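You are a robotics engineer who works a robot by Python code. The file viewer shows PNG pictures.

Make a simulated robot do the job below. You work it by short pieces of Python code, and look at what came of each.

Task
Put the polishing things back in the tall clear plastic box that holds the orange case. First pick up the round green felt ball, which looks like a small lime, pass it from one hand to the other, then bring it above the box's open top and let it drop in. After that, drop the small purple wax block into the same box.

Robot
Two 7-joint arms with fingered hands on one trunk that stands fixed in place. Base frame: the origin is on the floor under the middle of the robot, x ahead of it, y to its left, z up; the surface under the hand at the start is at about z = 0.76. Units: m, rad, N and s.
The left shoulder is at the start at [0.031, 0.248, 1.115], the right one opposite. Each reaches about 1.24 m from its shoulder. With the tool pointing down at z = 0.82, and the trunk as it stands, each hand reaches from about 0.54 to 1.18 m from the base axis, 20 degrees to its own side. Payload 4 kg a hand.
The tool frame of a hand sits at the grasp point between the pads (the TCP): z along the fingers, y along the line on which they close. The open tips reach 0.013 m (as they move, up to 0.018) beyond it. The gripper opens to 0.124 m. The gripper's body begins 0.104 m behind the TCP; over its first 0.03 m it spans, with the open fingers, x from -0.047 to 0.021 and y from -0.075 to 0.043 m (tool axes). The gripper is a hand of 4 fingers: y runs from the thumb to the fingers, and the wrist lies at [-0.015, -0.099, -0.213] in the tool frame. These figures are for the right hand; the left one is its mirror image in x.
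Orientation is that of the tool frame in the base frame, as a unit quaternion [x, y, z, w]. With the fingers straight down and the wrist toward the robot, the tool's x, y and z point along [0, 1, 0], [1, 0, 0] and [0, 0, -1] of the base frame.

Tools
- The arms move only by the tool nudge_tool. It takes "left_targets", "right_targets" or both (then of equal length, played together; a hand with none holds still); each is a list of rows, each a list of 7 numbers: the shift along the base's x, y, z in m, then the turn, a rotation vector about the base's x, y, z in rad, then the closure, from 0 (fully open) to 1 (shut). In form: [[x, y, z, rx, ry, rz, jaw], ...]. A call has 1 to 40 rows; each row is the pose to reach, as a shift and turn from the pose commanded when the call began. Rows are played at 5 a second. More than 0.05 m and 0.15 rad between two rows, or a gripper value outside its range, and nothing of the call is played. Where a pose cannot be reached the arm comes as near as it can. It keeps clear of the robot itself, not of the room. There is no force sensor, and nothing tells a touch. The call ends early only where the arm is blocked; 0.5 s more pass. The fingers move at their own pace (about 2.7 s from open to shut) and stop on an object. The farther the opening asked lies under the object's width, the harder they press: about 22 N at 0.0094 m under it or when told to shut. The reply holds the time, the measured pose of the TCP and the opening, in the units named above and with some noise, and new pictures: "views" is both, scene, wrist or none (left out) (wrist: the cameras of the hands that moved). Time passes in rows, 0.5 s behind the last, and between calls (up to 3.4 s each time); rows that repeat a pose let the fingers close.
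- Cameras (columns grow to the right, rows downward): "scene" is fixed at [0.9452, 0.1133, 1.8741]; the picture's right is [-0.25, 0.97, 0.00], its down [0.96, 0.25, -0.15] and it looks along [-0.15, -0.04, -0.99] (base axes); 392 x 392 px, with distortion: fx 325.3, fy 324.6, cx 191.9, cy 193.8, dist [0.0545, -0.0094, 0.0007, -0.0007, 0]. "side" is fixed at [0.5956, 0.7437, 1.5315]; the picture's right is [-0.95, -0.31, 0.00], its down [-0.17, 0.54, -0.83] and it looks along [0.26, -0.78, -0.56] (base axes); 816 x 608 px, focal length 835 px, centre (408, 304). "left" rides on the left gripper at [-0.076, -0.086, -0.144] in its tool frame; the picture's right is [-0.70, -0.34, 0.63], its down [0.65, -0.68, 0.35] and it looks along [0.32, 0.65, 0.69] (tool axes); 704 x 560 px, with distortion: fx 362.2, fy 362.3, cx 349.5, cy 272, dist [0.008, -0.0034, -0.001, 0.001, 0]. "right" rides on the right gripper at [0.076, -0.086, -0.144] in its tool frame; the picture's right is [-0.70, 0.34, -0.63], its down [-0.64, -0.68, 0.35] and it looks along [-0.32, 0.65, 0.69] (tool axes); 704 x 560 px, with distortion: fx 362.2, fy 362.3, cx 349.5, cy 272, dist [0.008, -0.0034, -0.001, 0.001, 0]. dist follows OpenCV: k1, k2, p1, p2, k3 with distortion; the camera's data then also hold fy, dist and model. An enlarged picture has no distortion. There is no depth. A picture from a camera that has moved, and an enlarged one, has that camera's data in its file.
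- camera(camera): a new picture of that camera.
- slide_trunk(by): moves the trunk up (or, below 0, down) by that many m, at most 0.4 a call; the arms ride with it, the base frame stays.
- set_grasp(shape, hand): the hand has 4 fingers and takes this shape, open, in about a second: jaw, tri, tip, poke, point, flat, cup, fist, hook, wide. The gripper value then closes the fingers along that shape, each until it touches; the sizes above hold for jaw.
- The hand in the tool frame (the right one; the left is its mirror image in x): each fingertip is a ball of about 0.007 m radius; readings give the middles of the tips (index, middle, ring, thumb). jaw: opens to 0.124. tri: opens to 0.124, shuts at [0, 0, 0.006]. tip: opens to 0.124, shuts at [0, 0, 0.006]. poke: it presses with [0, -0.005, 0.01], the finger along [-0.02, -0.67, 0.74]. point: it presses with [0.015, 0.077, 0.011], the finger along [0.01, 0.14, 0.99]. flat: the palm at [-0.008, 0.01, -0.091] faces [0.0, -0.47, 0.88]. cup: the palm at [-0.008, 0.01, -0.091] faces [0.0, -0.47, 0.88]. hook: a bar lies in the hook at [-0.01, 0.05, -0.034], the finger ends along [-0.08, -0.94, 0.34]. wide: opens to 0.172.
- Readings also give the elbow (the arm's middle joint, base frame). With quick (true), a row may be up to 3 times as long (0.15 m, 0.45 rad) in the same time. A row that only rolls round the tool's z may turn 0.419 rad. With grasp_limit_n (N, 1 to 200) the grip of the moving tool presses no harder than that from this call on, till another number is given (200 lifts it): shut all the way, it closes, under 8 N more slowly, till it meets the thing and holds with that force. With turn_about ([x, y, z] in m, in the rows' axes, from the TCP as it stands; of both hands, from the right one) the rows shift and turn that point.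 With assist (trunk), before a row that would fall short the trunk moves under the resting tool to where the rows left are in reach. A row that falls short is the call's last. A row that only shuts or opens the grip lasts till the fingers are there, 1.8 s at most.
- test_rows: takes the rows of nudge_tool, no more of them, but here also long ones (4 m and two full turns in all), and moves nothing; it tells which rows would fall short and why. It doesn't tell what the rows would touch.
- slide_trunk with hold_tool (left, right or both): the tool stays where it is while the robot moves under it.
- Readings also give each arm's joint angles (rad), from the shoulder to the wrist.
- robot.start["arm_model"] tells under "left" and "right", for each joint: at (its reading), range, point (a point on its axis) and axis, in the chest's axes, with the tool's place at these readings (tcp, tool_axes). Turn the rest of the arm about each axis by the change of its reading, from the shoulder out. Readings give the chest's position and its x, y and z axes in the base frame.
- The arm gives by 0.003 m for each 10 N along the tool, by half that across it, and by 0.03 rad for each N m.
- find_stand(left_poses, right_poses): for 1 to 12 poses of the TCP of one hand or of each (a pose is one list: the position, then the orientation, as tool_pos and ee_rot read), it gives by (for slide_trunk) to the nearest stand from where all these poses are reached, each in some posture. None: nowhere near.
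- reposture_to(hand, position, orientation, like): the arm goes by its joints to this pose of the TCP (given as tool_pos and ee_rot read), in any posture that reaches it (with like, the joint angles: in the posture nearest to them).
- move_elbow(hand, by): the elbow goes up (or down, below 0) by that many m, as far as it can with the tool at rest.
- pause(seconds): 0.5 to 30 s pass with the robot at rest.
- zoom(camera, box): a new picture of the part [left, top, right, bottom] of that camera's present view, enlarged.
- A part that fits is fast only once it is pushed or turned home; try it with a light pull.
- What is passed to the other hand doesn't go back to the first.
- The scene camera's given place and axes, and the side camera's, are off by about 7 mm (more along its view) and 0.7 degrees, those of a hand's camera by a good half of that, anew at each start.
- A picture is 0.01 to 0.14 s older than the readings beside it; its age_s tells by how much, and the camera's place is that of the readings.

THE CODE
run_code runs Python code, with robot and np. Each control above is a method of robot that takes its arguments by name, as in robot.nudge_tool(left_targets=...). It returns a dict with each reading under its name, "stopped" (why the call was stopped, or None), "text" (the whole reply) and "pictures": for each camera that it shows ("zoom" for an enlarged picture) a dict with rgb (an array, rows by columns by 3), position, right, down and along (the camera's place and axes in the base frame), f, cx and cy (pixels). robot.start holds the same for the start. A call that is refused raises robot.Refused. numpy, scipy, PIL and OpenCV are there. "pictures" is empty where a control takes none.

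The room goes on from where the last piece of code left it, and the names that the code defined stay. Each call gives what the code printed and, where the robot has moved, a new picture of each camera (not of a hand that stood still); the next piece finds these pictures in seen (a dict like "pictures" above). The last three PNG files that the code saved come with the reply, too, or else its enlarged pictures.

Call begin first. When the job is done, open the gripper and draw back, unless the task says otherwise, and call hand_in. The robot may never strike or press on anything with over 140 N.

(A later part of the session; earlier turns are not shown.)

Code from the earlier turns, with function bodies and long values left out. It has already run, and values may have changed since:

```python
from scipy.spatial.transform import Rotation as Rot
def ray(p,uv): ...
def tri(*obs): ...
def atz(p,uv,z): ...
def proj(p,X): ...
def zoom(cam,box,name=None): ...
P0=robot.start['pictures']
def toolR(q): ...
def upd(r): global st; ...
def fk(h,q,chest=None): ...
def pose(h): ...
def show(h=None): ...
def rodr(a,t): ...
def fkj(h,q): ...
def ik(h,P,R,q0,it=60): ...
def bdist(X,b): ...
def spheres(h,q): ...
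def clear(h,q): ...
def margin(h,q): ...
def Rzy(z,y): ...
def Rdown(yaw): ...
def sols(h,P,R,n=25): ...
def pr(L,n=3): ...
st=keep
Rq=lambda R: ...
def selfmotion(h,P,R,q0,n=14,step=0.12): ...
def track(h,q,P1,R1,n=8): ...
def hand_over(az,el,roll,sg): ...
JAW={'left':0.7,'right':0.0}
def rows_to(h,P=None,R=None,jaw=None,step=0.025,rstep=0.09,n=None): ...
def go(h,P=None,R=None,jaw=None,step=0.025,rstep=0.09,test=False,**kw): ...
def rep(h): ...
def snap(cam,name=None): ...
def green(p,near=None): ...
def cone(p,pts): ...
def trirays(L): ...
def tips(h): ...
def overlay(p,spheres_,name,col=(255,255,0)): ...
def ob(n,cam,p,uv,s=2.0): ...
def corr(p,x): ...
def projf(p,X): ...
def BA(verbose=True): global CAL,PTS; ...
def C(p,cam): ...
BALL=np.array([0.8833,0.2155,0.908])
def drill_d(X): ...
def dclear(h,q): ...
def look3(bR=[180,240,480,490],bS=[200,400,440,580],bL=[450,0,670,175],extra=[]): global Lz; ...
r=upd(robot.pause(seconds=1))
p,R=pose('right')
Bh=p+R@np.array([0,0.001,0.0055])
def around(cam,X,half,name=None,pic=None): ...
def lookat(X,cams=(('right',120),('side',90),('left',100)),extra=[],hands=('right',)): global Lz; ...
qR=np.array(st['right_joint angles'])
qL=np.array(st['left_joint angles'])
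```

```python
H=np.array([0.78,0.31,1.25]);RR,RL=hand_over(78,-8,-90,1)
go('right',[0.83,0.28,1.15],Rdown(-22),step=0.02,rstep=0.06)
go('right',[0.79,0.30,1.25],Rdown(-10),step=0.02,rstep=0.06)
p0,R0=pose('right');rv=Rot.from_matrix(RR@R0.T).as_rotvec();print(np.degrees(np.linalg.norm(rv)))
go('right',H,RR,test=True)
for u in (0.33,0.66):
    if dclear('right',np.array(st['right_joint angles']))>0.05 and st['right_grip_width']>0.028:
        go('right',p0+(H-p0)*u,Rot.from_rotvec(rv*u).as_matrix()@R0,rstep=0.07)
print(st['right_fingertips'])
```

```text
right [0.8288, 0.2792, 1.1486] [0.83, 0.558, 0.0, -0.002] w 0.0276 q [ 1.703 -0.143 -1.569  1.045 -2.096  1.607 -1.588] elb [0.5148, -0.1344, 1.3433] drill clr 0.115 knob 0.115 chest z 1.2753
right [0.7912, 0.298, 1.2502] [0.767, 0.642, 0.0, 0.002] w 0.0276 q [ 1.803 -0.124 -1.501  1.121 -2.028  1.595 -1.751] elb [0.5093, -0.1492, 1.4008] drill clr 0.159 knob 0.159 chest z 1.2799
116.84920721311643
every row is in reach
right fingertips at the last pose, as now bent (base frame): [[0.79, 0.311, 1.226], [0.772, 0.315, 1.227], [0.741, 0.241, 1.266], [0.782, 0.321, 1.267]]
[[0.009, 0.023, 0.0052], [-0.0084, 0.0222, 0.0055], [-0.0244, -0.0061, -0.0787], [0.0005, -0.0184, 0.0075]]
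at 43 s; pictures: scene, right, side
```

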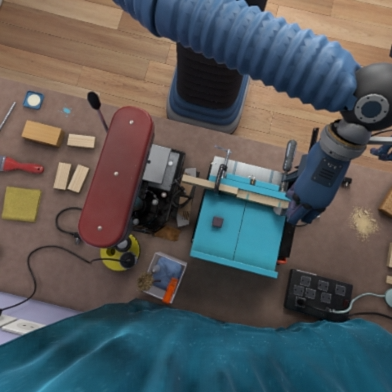

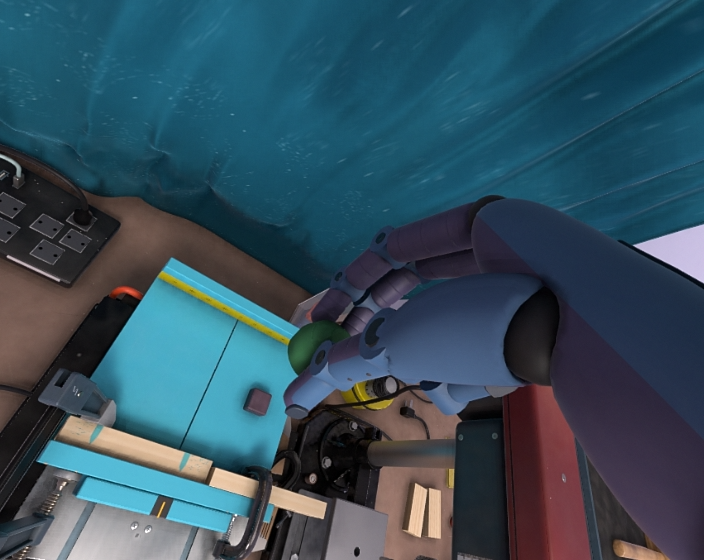

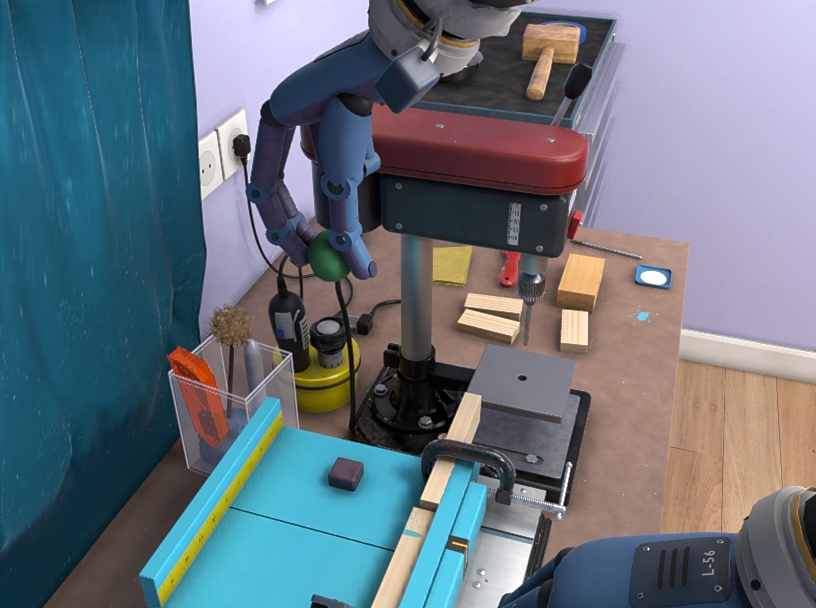

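```python
p,R=pose('right');Bh=p+R@np.array([0,0.001,0.0055])
lookat(Bh,cams=(('right',120),('side',90)),extra=[(Bh,0.0165)])
r=upd(robot.pause(seconds=2));print(r['right_grip_width'],r['right_fingertips'])
```

```text
0.0276 [[0.009, 0.023, 0.0052], [-0.0084, 0.0222, 0.0055], [-0.0244, -0.0061, -0.0787], [0.0005, -0.0184, 0.0075]]
at 45 s; pictures: scene, side, a.png, b.png
```

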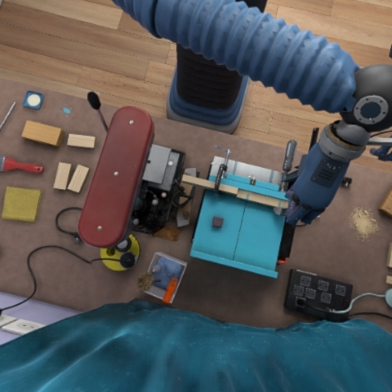

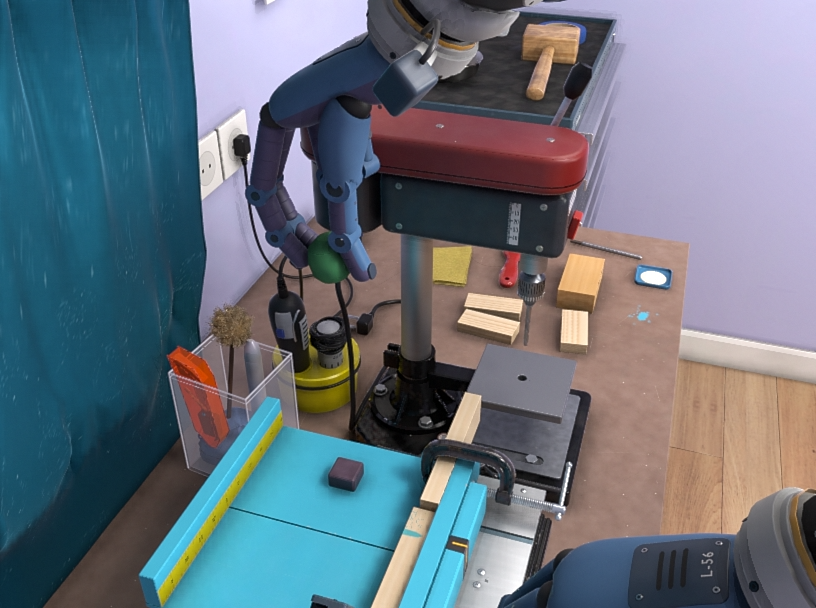

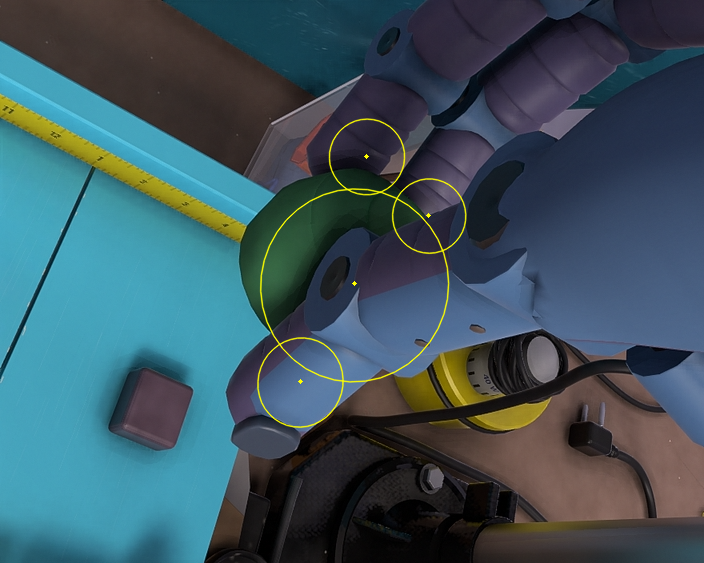

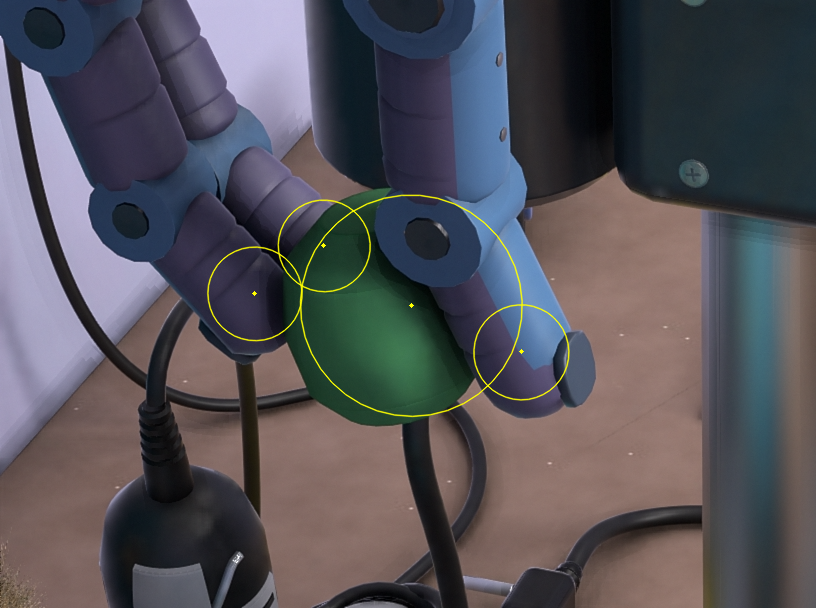

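```python
p0,R0=pose('right');rv=Rot.from_matrix(RR@R0.T).as_rotvec()
for u in (0.33,0.66,1.0):
    if dclear('right',np.array(st['right_joint angles']))>0.06 and st['right_grip_width']>0.025:
        go('right',p0+(H-p0)*u,Rot.from_rotvec(rv*u).as_matrix()@R0,rstep=0.08)
print(st['right_fingertips'])
p,R=pose('right');Bh=p+R@np.array([0.001,0.004,0.007])
lookat(Bh,cams=(('right',120),('side',90),('scene',36)),extra=[(Bh,0.0165)])
```

```text
right [0.7875, 0.3023, 1.25] [0.858, 0.447, 0.029, -0.251] w 0.0282 q [ 1.805 -0.045 -1.501  1.105 -1.672  1.51  -1.281] elb [0.5155, -0.1872, 1.3979] drill clr 0.153 knob 0.153 chest z 1.2781
right [0.7854, 0.3065, 1.2499] [0.854, 0.196, 0.051, -0.479] w 0.0275 q [ 1.663  0.073 -1.356  1.225 -1.548  1.372 -0.756] elb [0.5296, -0.2469, 1.3324] drill clr 0.09 knob 0.09 chest z 1.276
right [0.7784, 0.31, 1.2496] [0.753, -0.076, 0.065, -0.65] w 0.0275 q [ 1.504  0.18  -1.258  1.433 -1.571  1.079 -0.159] elb [0.5282, -0.3086, 1.2553] drill clr 0.036 knob 0.036 chest z 1.276
[[0.009, 0.023, 0.0052], [-0.0089, 0.0219, 0.0051], [-0.0244, -0.0061, -0.0787], [0.0, -0.0198, 0.0069]]
at 51 s; pictures: scene, right, side, a.png, b.png, c.png
```

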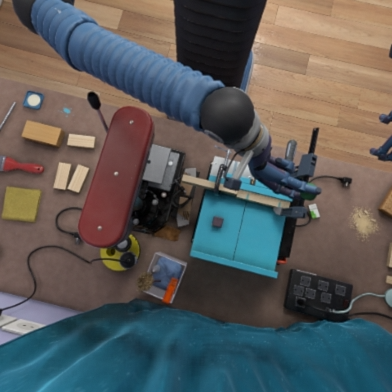

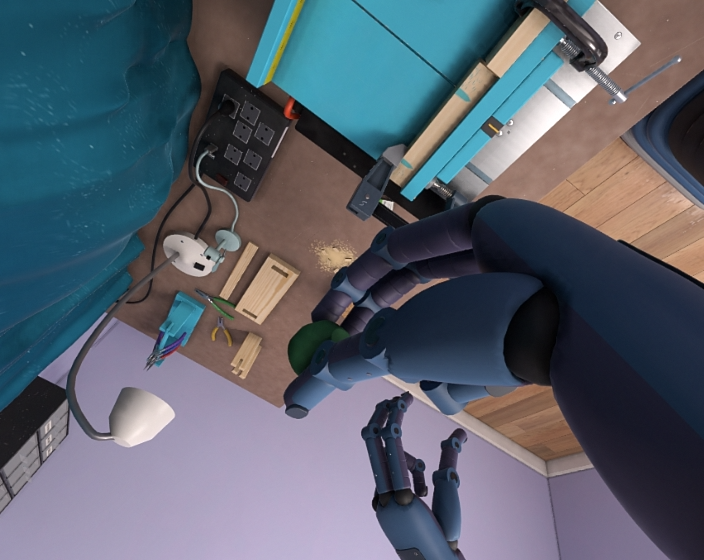

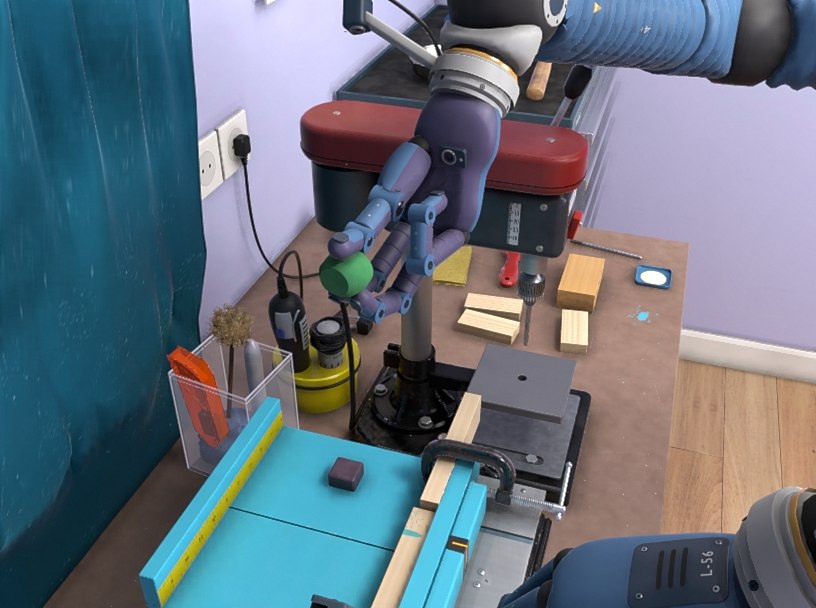

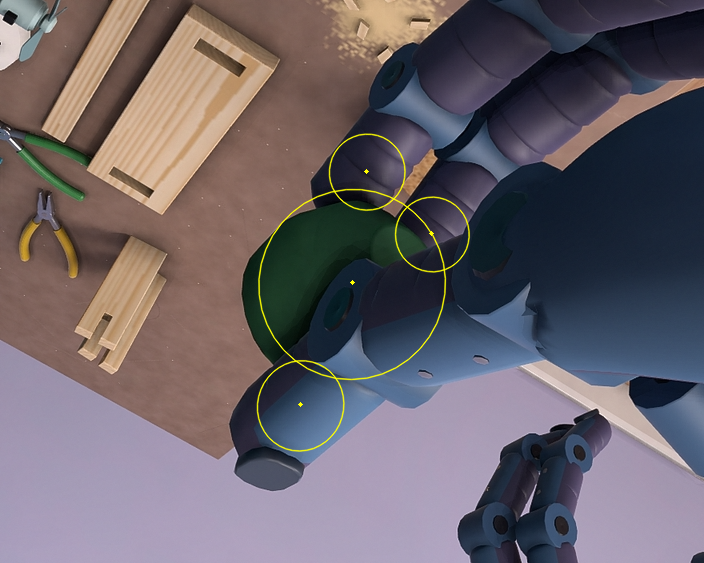

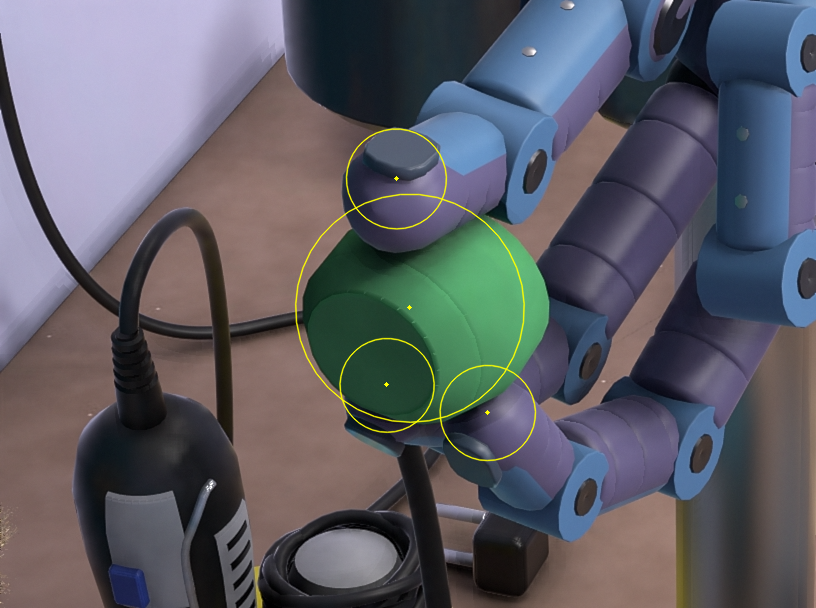

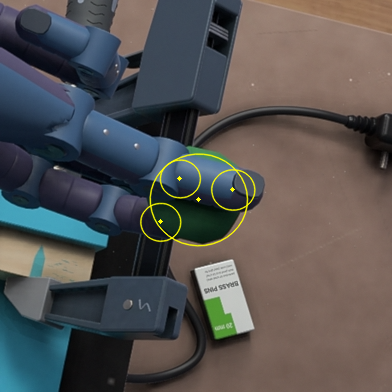

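```python
VH=snap('right');ph=C(VH,'right')
print('lamp base',atz(ph,(190,255),0.78),'fan',atz(ph,(228,240),0.80))
for uv in ((140,415),(175,413),(72,390)):
    o,d=ray(ph,uv);print(uv,[(o+d*t).round(2).tolist() for t in (0.5,0.6,0.7,0.8,0.9)])
VL2=snap('left','a')
pl=C(VL2,'left');o,d=ray(ph,(140,415));print([proj(pl,o+d*t).tolist() for t in (0.5,0.6,0.7,0.8,0.9)])
print([proj(C(P0['scene'],'scene'),o+d*t).tolist() for t in (0.4,0.5,0.6,0.7,0.8,0.9)])
d_=RR[:,2]
go('left',H+0.15*d_,RL,test=True)
```

```text
lamp base [0.9962 0.9053 0.78  ] fan [0.9297 0.7669 0.8   ]
(140, 415) [[0.85, 0.64, 1.21], [0.86, 0.74, 1.18], [0.86, 0.84, 1.15], [0.87, 0.93, 1.13], [0.87, 1.03, 1.1]]
(175, 413) [[0.82, 0.64, 1.2], [0.82, 0.73, 1.16], [0.82, 0.83, 1.13], [0.82, 0.92, 1.1], [0.82, 1.02, 1.07]]
(72, 390) [[0.93, 0.64, 1.22], [0.94, 0.73, 1.2], [0.96, 0.83, 1.17], [0.98, 0.92, 1.14], [1.0, 1.02, 1.11]]
[[83.4, 181.1], [73.2, 255.4], [65.4, 312.0], [59.3, 356.5], [54.3, 392.5]]
[[425.8, 258.0], [465.8, 273.2], [503.6, 287.5], [539.2, 301.1], [572.8, 313.9], [604.3, 325.9]]
every row is in reach
left fingertips at the last pose, as now bent (base frame): [[0.855, 0.443, 1.237], [0.854, 0.441, 1.22], [0.815, 0.52, 1.195], [0.769, 0.461, 1.229]]
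at 51 s; pictures: scene, side, a.png
```

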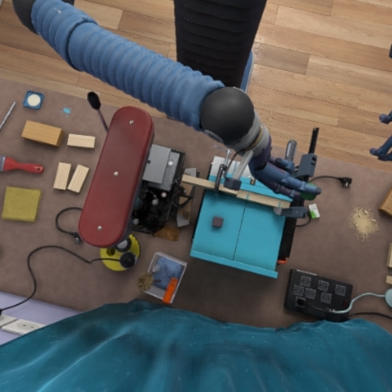

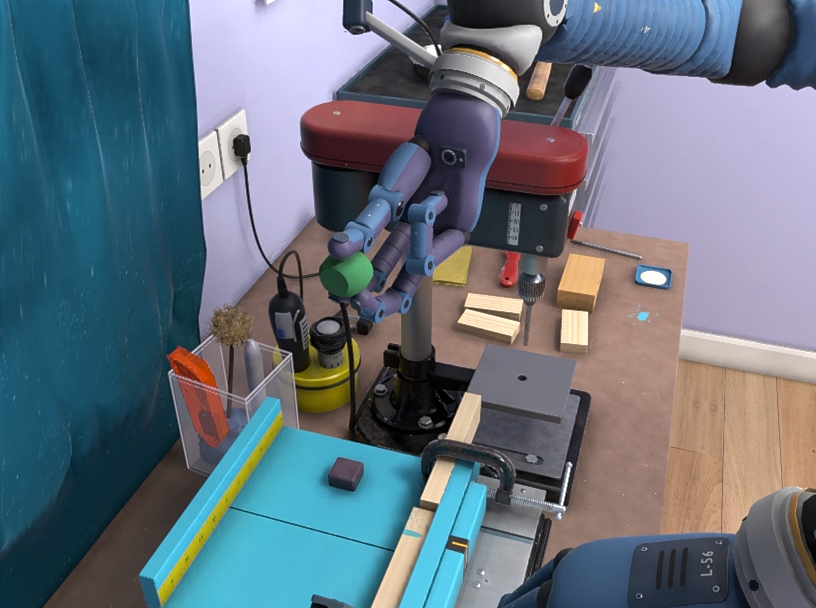

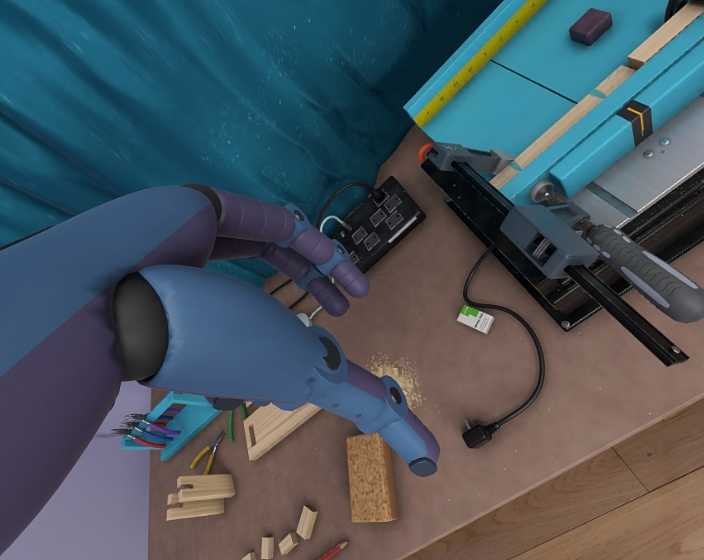

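```python
PRE=H+0.10*d_
p0,R0=pose('left');rv=Rot.from_matrix(RL@R0.T).as_rotvec()
go('left',[0.68,0.44,1.20],Rot.from_rotvec(rv*0.5).as_matrix()@R0,jaw=0.45,step=0.02,rstep=0.08)
print(fkj('left',st['left_joint angles'])[2][5])
go('left',PRE,RL,step=0.015,rstep=0.07)
print(fkj('left',st['left_joint angles'])[2][5], st['right_grip_width'],st['right_tool_pos'],st['right_elbow'])
p,R=pose('right');Bh=p+R@np.array([0.0,0.003,0.006])
lookat(Bh,cams=(('left',110),('side',90),('scene',45)),extra=[(Bh,0.0165)],hands=('right','left'))
```

```text
left [0.6811, 0.4401, 1.1981] [0.669, 0.616, -0.322, 0.261] w 0.0687 q [ 0.679  1.122 -0.253  1.751  1.794 -1.227  0.572] elb [0.1831, 0.7106, 1.1185] drill clr 0.507 sledfront 0.263 chest z 1.2763
[0.60174313 0.62019389 1.3367087 ]
left [0.8022, 0.4094, 1.2358] [-0.51, -0.413, 0.586, -0.476] w 0.0687 q [ 0.733  0.714 -0.141  1.349  2.196 -1.168  0.543] elb [0.302, 0.5847, 1.0077] drill clr 0.481 sledfront 0.129 chest z 1.2783
[0.74250399 0.63143354 1.1976656 ] 0.0268 [0.7787, 0.3108, 1.2492] [0.5277, -0.3071, 1.2568]
at 57 s; pictures: scene, left, side, a.png, b.png, c.png
```

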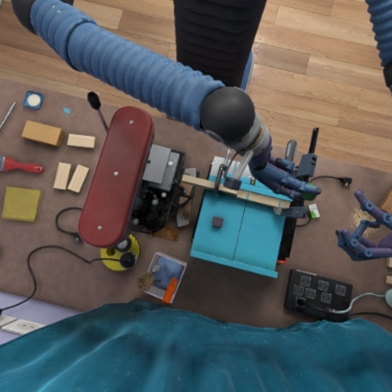

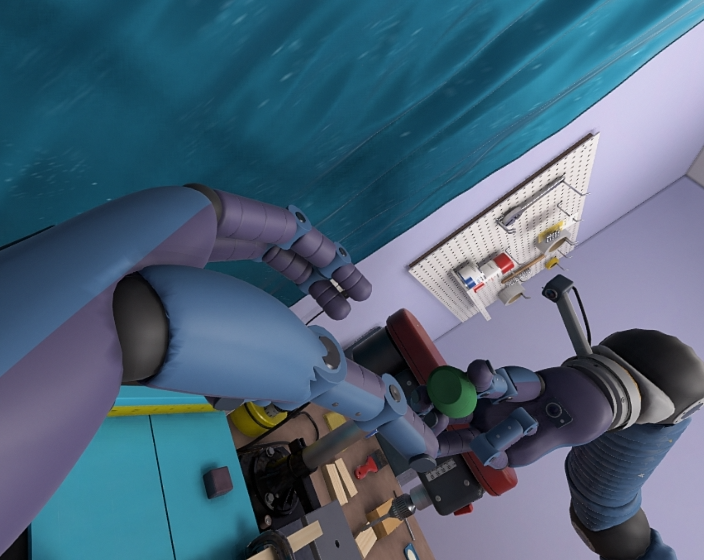

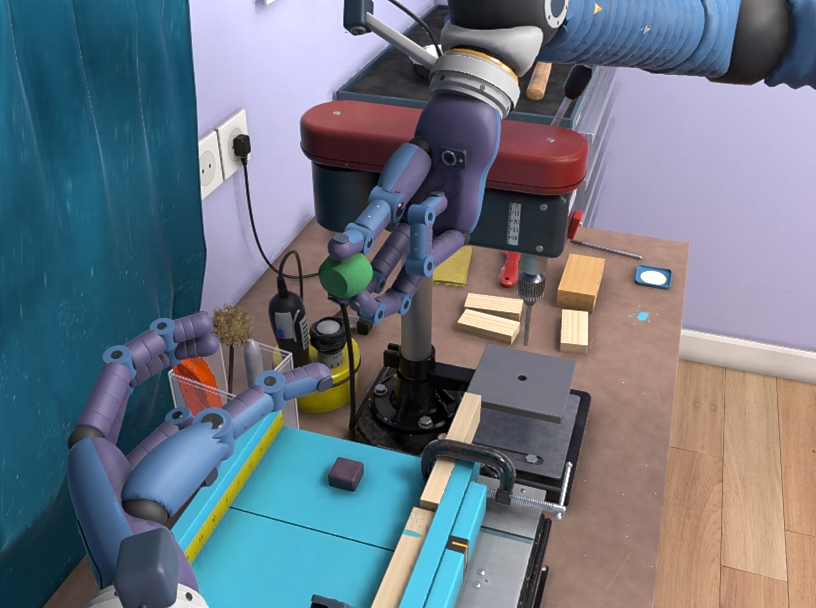

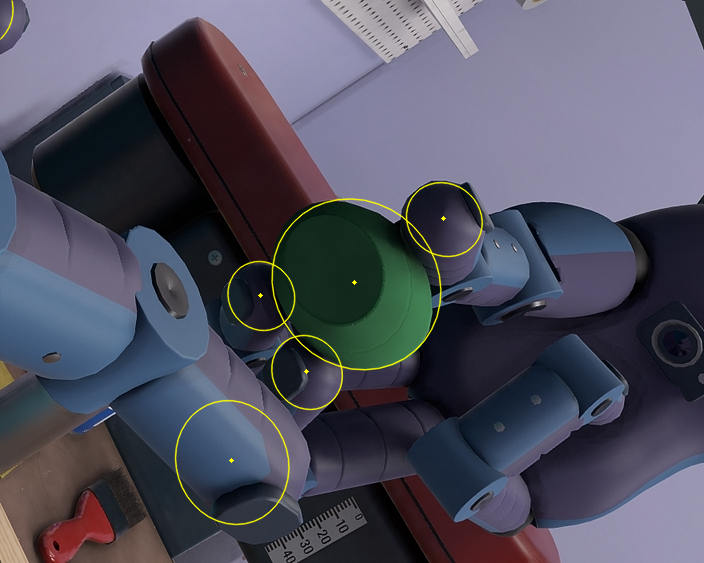

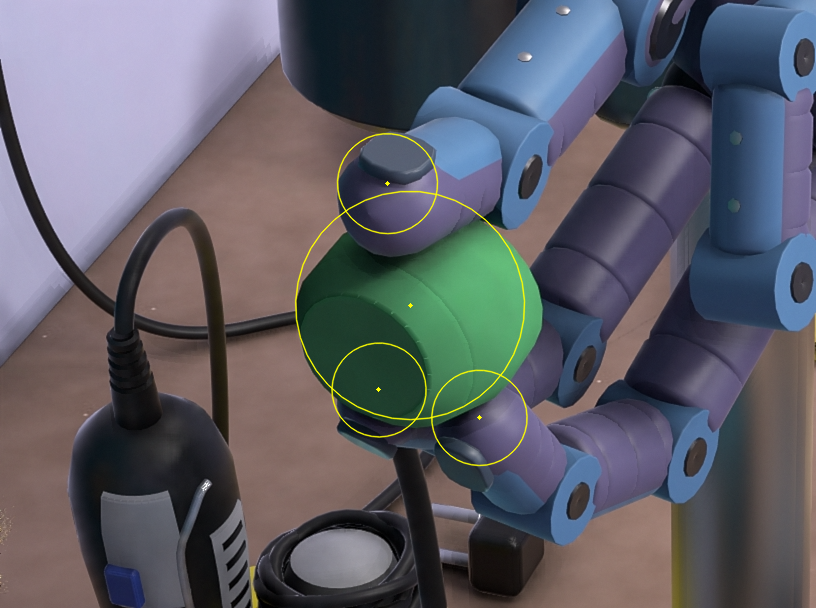

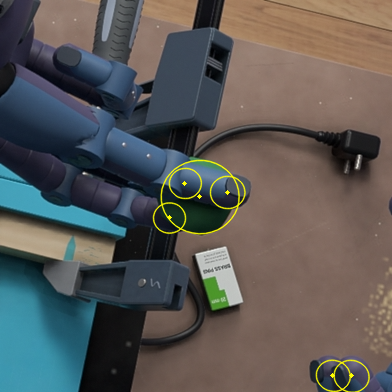

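```python
p,R=pose('right');Bh=p+R@np.array([0.0,0.0025,0.006])
TL=Bh-RL@np.array([0,0.001,0.003])
go('left',TL+0.035*d_,RL,jaw=0.5,step=0.012)
go('left',TL,RL,step=0.008)
pl_,Rl_=pose('left');print('ball in left tool',(Rl_.T@(Bh-pl_)).round(4),st['right_grip_width'],st['right_tool_pos'],st['left_fingertips'])
lookat(Bh,cams=(('left',120),('side',90),('scene',45)),extra=[(Bh,0.0165)],hands=('right','left'))
```

```text
left [0.7853, 0.3512, 1.2416] [-0.51, -0.413, 0.586, -0.474] w 0.061 q [ 0.693  0.698 -0.155  1.48   2.15  -1.075  0.609] elb [0.2932, 0.5776, 0.9927] drill clr 0.426 sledfront 0.111 chest z 1.2783
left [0.7801, 0.3206, 1.2453] [-0.51, -0.413, 0.586, -0.474] w 0.061 q [ 0.684  0.684 -0.173  1.536  2.121 -1.028  0.644] elb [0.2949, 0.5693, 0.9863] drill clr 0.394 sledfront 0.1 chest z 1.2783
ball in left tool [0.     0.0006 0.0043] 0.0258 [0.7785, 0.3108, 1.2496] [[-0.0084, 0.0377, 0.0051], [0.0088, 0.0382, 0.0055], [0.0238, -0.011, -0.0675], [-0.0004, -0.0387, 0.0056]]
at 60 s; pictures: scene, left, side, a.png, b.png, c.png
```

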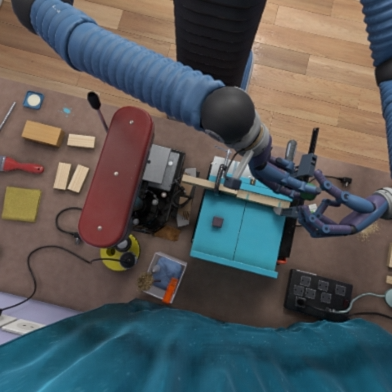

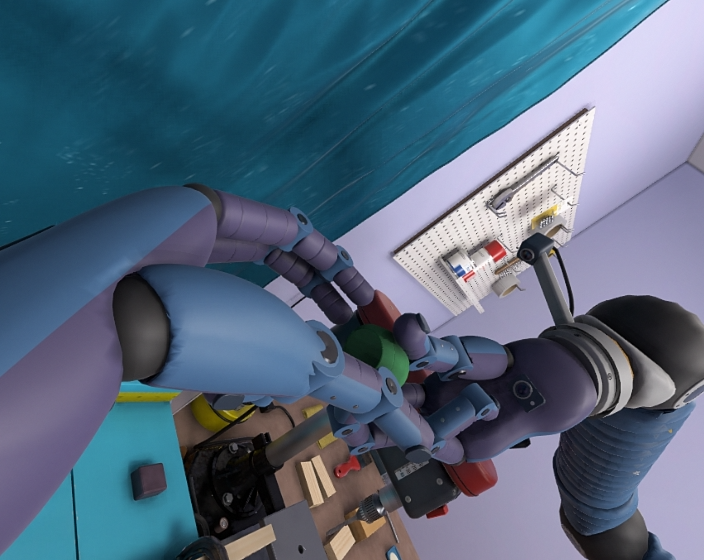

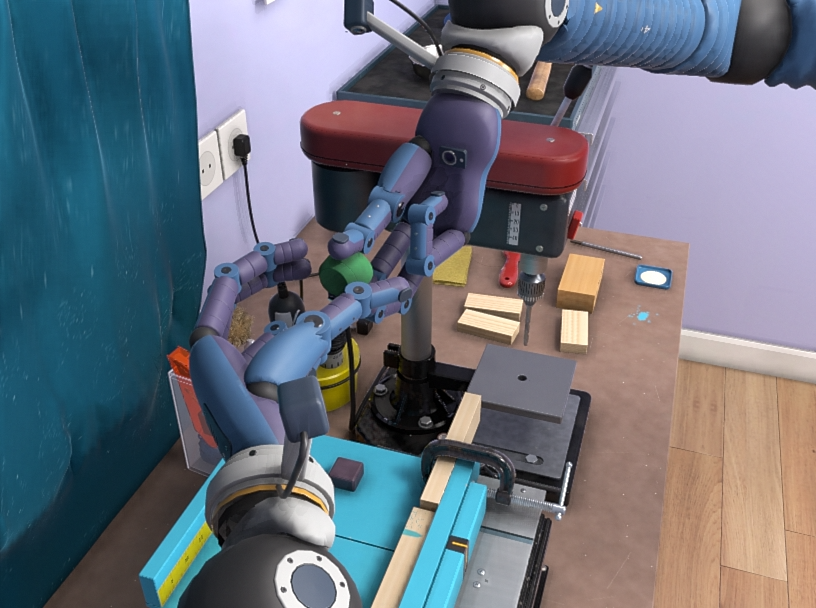

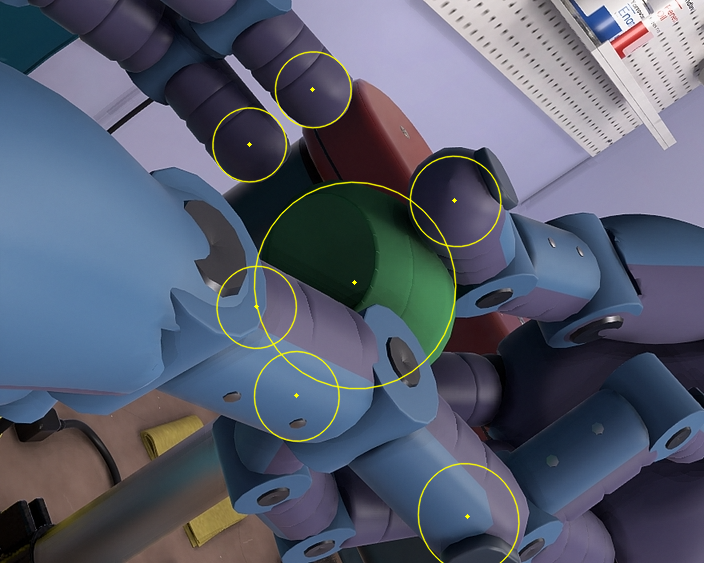

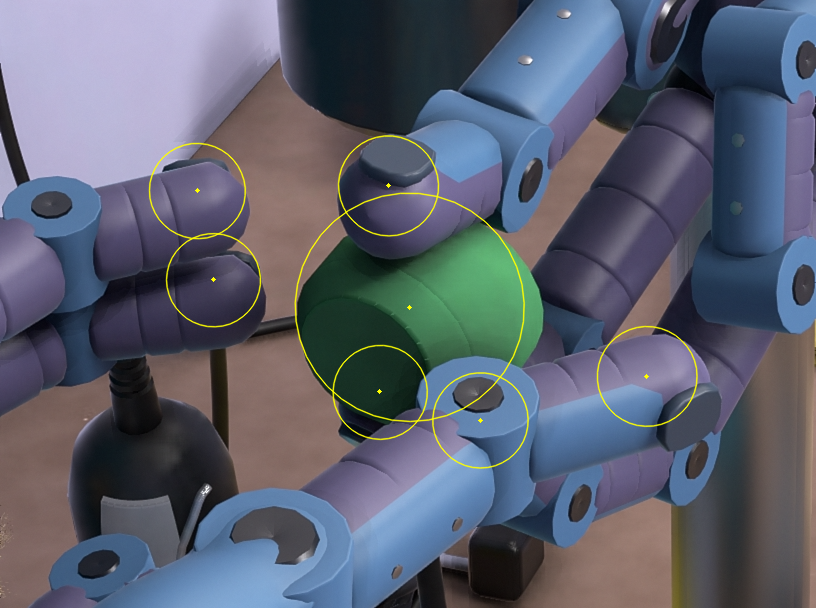

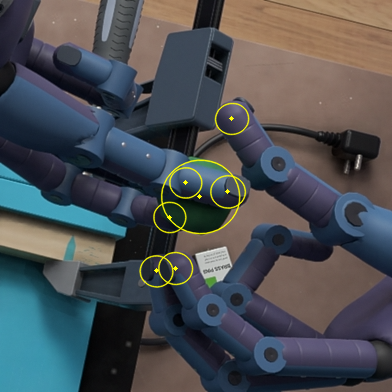

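```python
TL=Bh-RL@np.array([0,0.001,0.000])
go('left',TL,RL,step=0.004)
r=upd(robot.nudge_tool(left_targets=[[0,0,0,0,0,0,0.62]]));print(r['left_grip_width'])
r=upd(robot.nudge_tool(left_targets=[[0,0,0,0,0,0,1.0]]*3,grasp_limit_n=7));JAW['left']=1.0
print(r['left_grip_width'],r['left_fingertips'],r['right_grip_width'],r['right_fingertips'])
r=upd(robot.pause(seconds=1));print(r['left_grip_width'],r['left_fingertips'],r['right_grip_width'],r['right_fingertips'])
lookat(Bh,cams=(('left',120),('side',90),('right',120)),extra=[],hands=())
```

```text
left [0.7792, 0.3177, 1.247] [-0.51, -0.413, 0.586, -0.474] w 0.061 q [ 0.686  0.691 -0.185  1.545  2.126 -1.014  0.646] elb [0.2946, 0.5765, 0.9879] drill clr 0.389 sledfront 0.099 chest z 1.2758
0.0472
0.0346 [[-0.0075, 0.0223, 0.0043], [0.0096, 0.0228, 0.0052], [0.024, -0.0102, -0.0723], [0.0004, -0.0273, 0.0073]] 0.0257 [[0.009, 0.023, 0.0052], [-0.0089, 0.0219, 0.0051], [-0.0244, -0.0061, -0.0787], [0.0, -0.0198, 0.0069]]
0.0338 [[-0.0075, 0.0223, 0.0043], [0.009, 0.0223, 0.0052], [0.0236, -0.007, -0.0766], [-0.0001, -0.0257, 0.0069]] 0.0284 [[0.009, 0.023, 0.0052], [-0.0099, 0.0226, 0.0044], [-0.0244, -0.0061, -0.0787], [0.0004, -0.019, 0.0078]]
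at 64 s; pictures: scene, left, side, a.png, b.png, c.png
```

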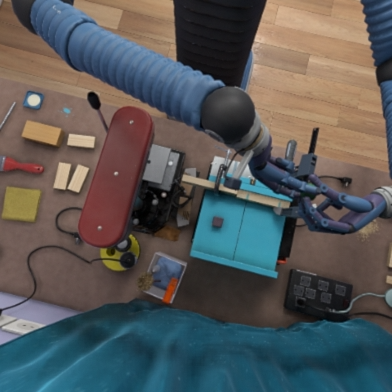

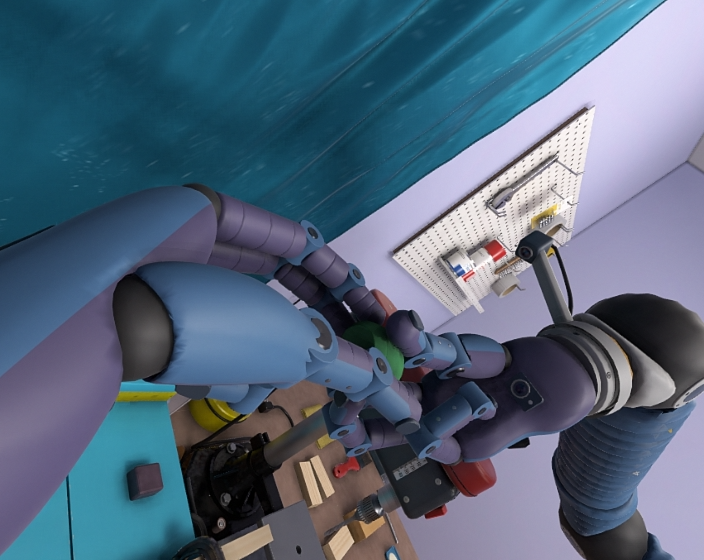

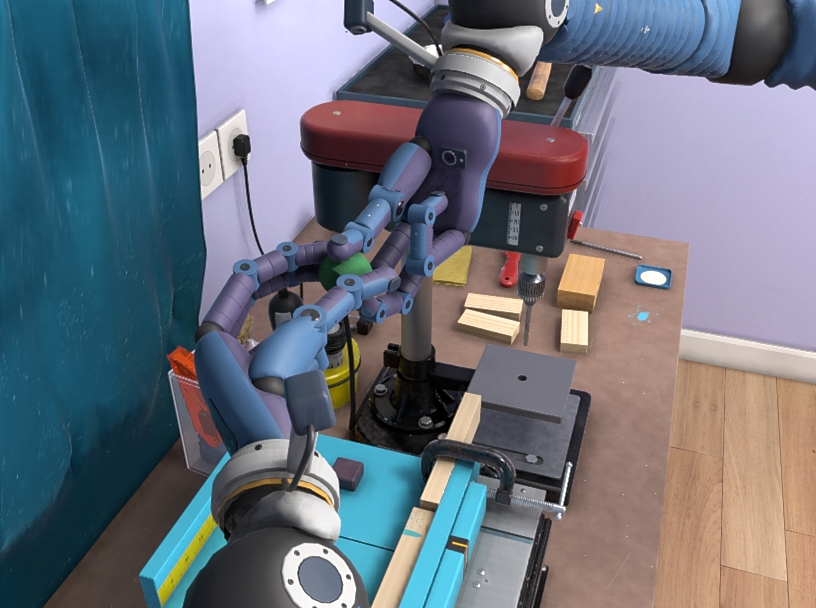

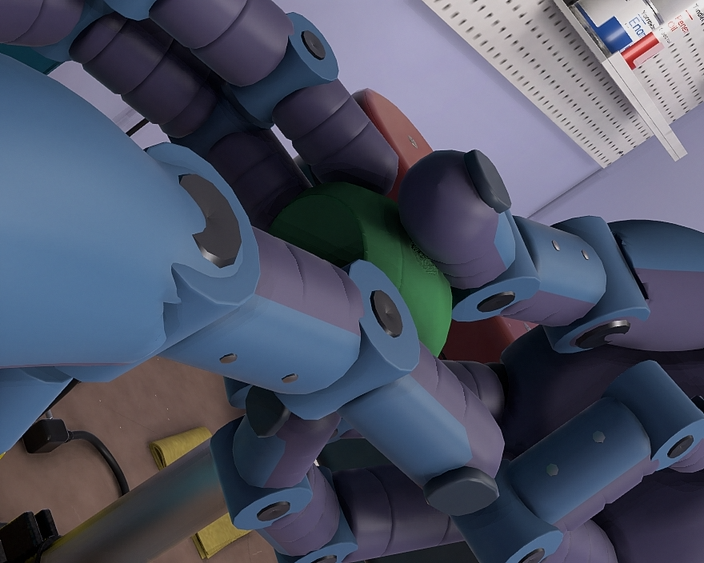

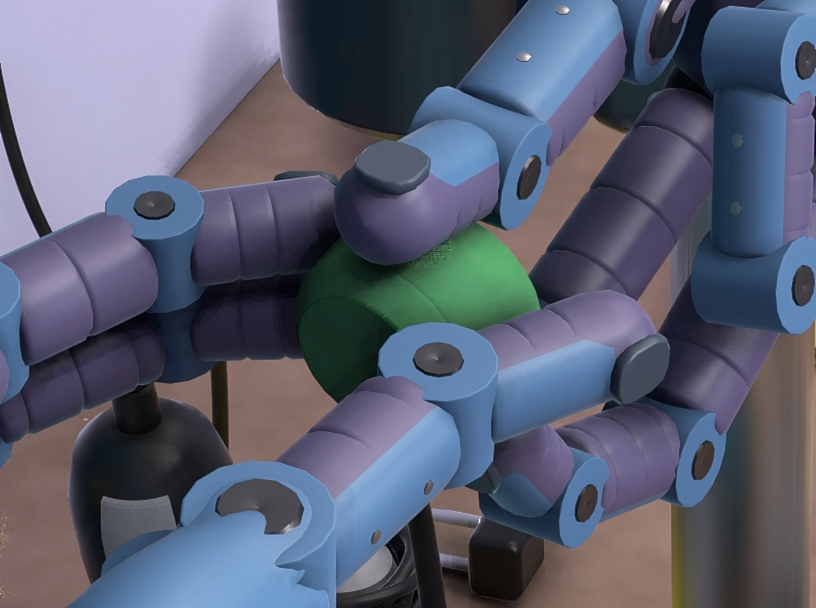

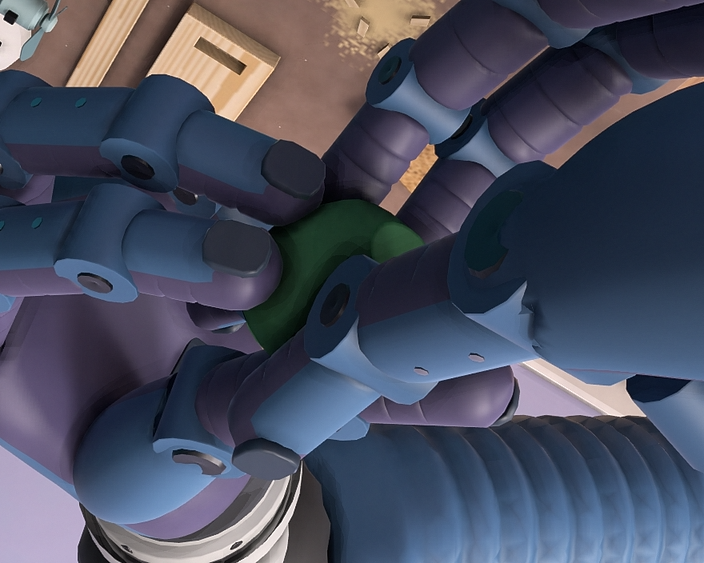

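```python
r=upd(robot.nudge_tool(right_targets=[[0,0,0,0,0,0,0.70]]*2));print(r['left_grip_width'],r['left_fingertips'],r['right_grip_width'],r['right_fingertips'])
r=upd(robot.pause(seconds=0.7));print(r['left_grip_width'],r['left_fingertips'],r['right_grip_width'])
if r['left_grip_width']>0.026:
    r=upd(robot.nudge_tool(right_targets=[[0,0,0,0,0,0,0.5]]*2));JAW['right']=0.5
    print(r['left_grip_width'],r['left_fingertips'],r['right_grip_width'],r['right_fingertips'])
lookat(Bh,cams=(('left',120),('side',90),('right',120)),extra=[],hands=())
```

```text
0.0319 [[-0.0086, 0.0204, 0.0053], [0.0077, 0.0211, 0.0058], [0.0236, -0.007, -0.0766], [0.0012, -0.0243, 0.0077]] 0.0387 [[0.0083, 0.026, 0.005], [-0.0093, 0.0266, 0.0045], [-0.0241, -0.01, -0.0688], [0.0, -0.0257, 0.0075]]
0.0315 [[-0.0086, 0.0204, 0.0053], [0.0077, 0.0211, 0.0058], [0.0236, -0.007, -0.0766], [0.0005, -0.0231, 0.0076]] 0.0388
0.0315 [[-0.0086, 0.0204, 0.0053], [0.0077, 0.0211, 0.0058], [0.0236, -0.007, -0.0766], [0.0005, -0.0231, 0.0076]] 0.0617 [[0.0088, 0.0386, 0.0047], [-0.0085, 0.0381, 0.005], [-0.0241, -0.0108, -0.0675], [0.0004, -0.0392, 0.0054]]
at 68 s; pictures: scene, right, side, a.png, b.png, c.png
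```

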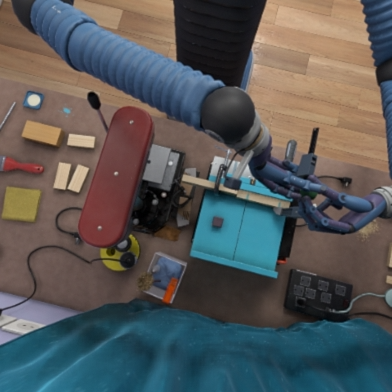

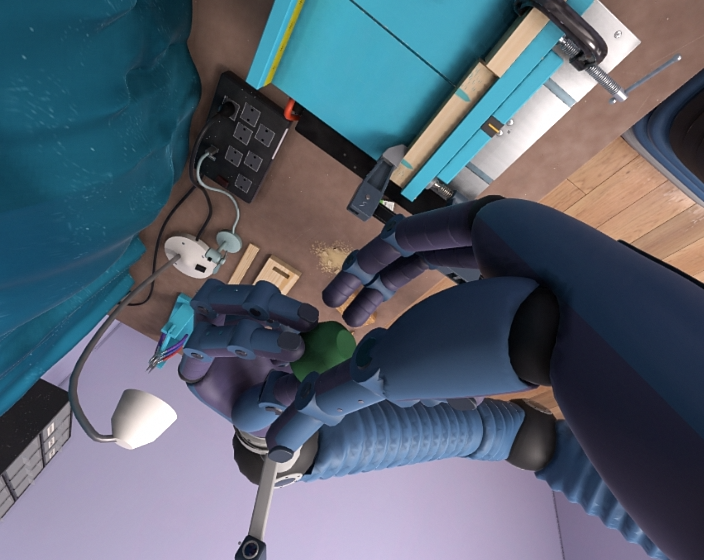

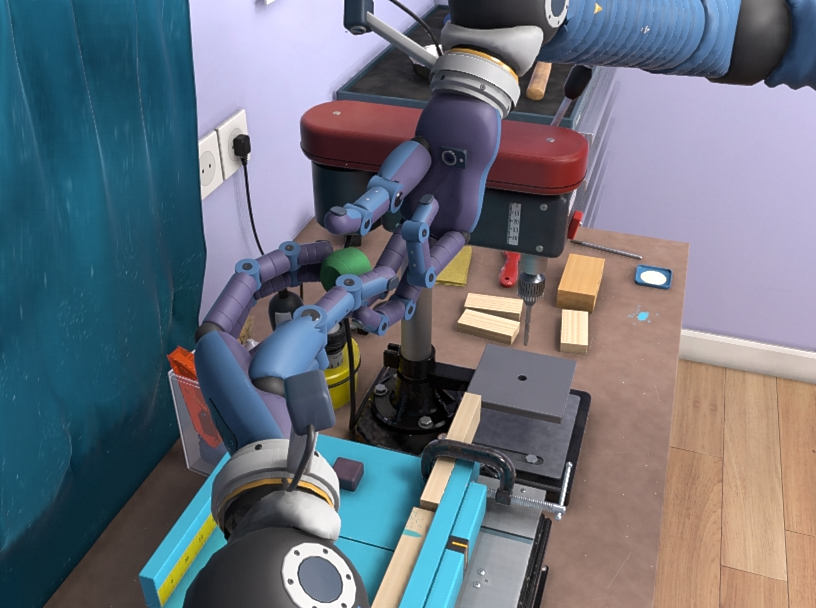

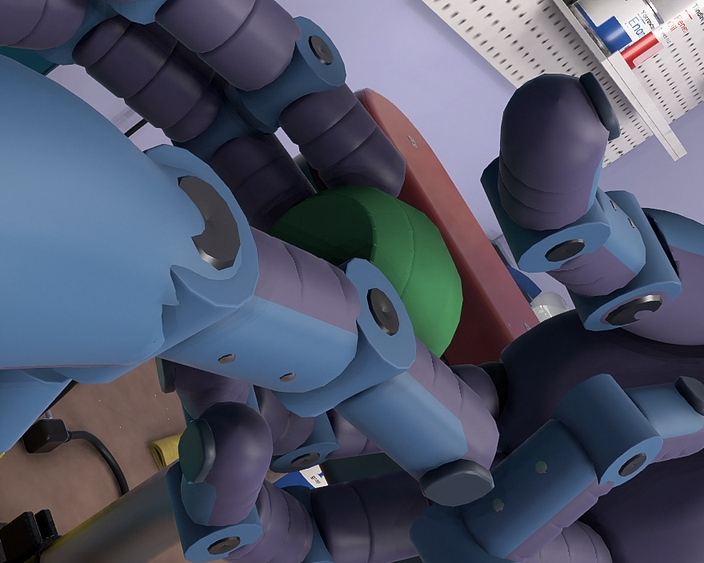

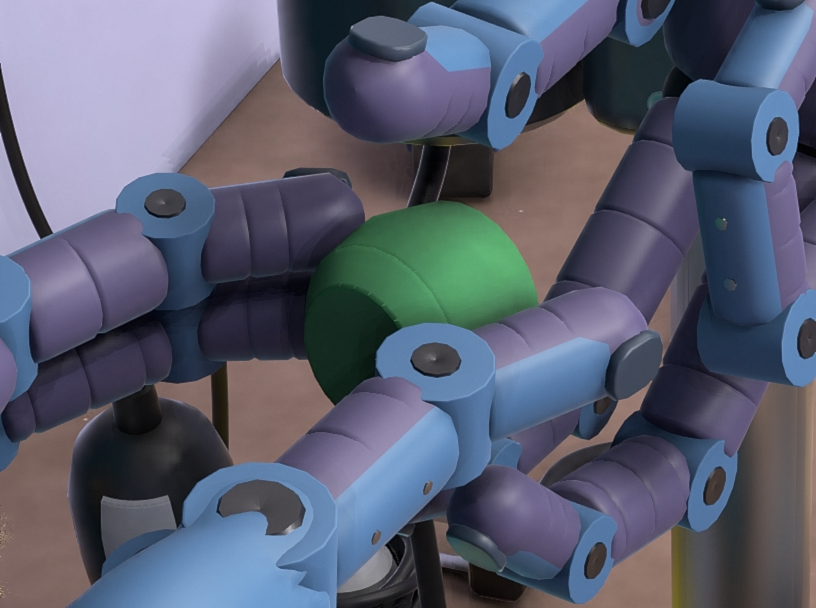

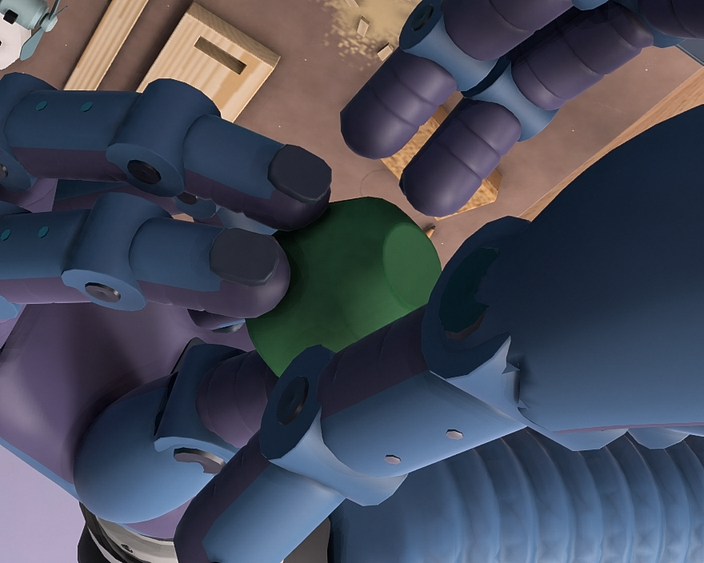

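```python
p,R=pose('left');go('left',p+0.06*d_,RL,step=0.012)
p0,R0=pose('right');rv=Rot.from_matrix(Rdown(0)@R0.T).as_rotvec()
go('right',[0.72,0.26,1.32],R0,step=0.025)
go('right',[0.70,0.10,1.36],Rot.from_rotvec(rv*0.5).as_matrix()@R0,step=0.03,rstep=0.11)
go('right',[0.76,-0.06,1.35],Rdown(0),step=0.03,rstep=0.11)
print(st['left_grip_width'],st['left_fingertips'])
VR4=snap('right')
Zx=around('right',[1.04,0.065,0.9],70,'a',VR4)
Zy=zoom('scene',[130,240,200,310],'b')
p,R=pose('left');Zz=around('side',p,90,'c')
```

```text
left [0.7927, 0.3748, 1.2375] [-0.51, -0.413, 0.586, -0.474] w 0.0315 q [ 0.705  0.703 -0.143  1.431  2.166 -1.114  0.583] elb [0.2959, 0.5794, 0.9964] drill clr 0.448 sledfront 0.115 chest z 1.2758
right [0.72, 0.2583, 1.3212] [0.753, -0.079, 0.068, -0.65] w 0.0616 q [ 1.571  0.29  -1.213  1.628 -1.543  1.145 -0.023] elb [0.5173, -0.367, 1.2856] drill clr 0.094 knob 0.096 chest z 1.277
right [0.7004, 0.1018, 1.3605] [0.849, 0.367, 0.036, -0.379] w 0.0616 q [ 1.782  0.403 -1.265  1.587 -1.491  1.611 -1.044] elb [0.4923, -0.4196, 1.3897] drill clr 0.195 drill 0.195 chest z 1.277
right [0.761, -0.0604, 1.3483] [0.706, 0.709, 0.0, -0.001] w 0.0616 q [ 1.895  0.555 -1.428  1.674 -1.85   1.56  -2.04 ] elb [0.4474, -0.4886, 1.4269] drill clr 0.176 knob 0.176 chest z 1.2758
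0.03 [[-0.0089, 0.0209, 0.006], [0.0077, 0.0211, 0.0058], [0.0236, -0.007, -0.0766], [-0.0004, -0.0246, 0.0071]]
at 75 s; pictures: scene, right, left, side, a.png, b.png, c.png
```

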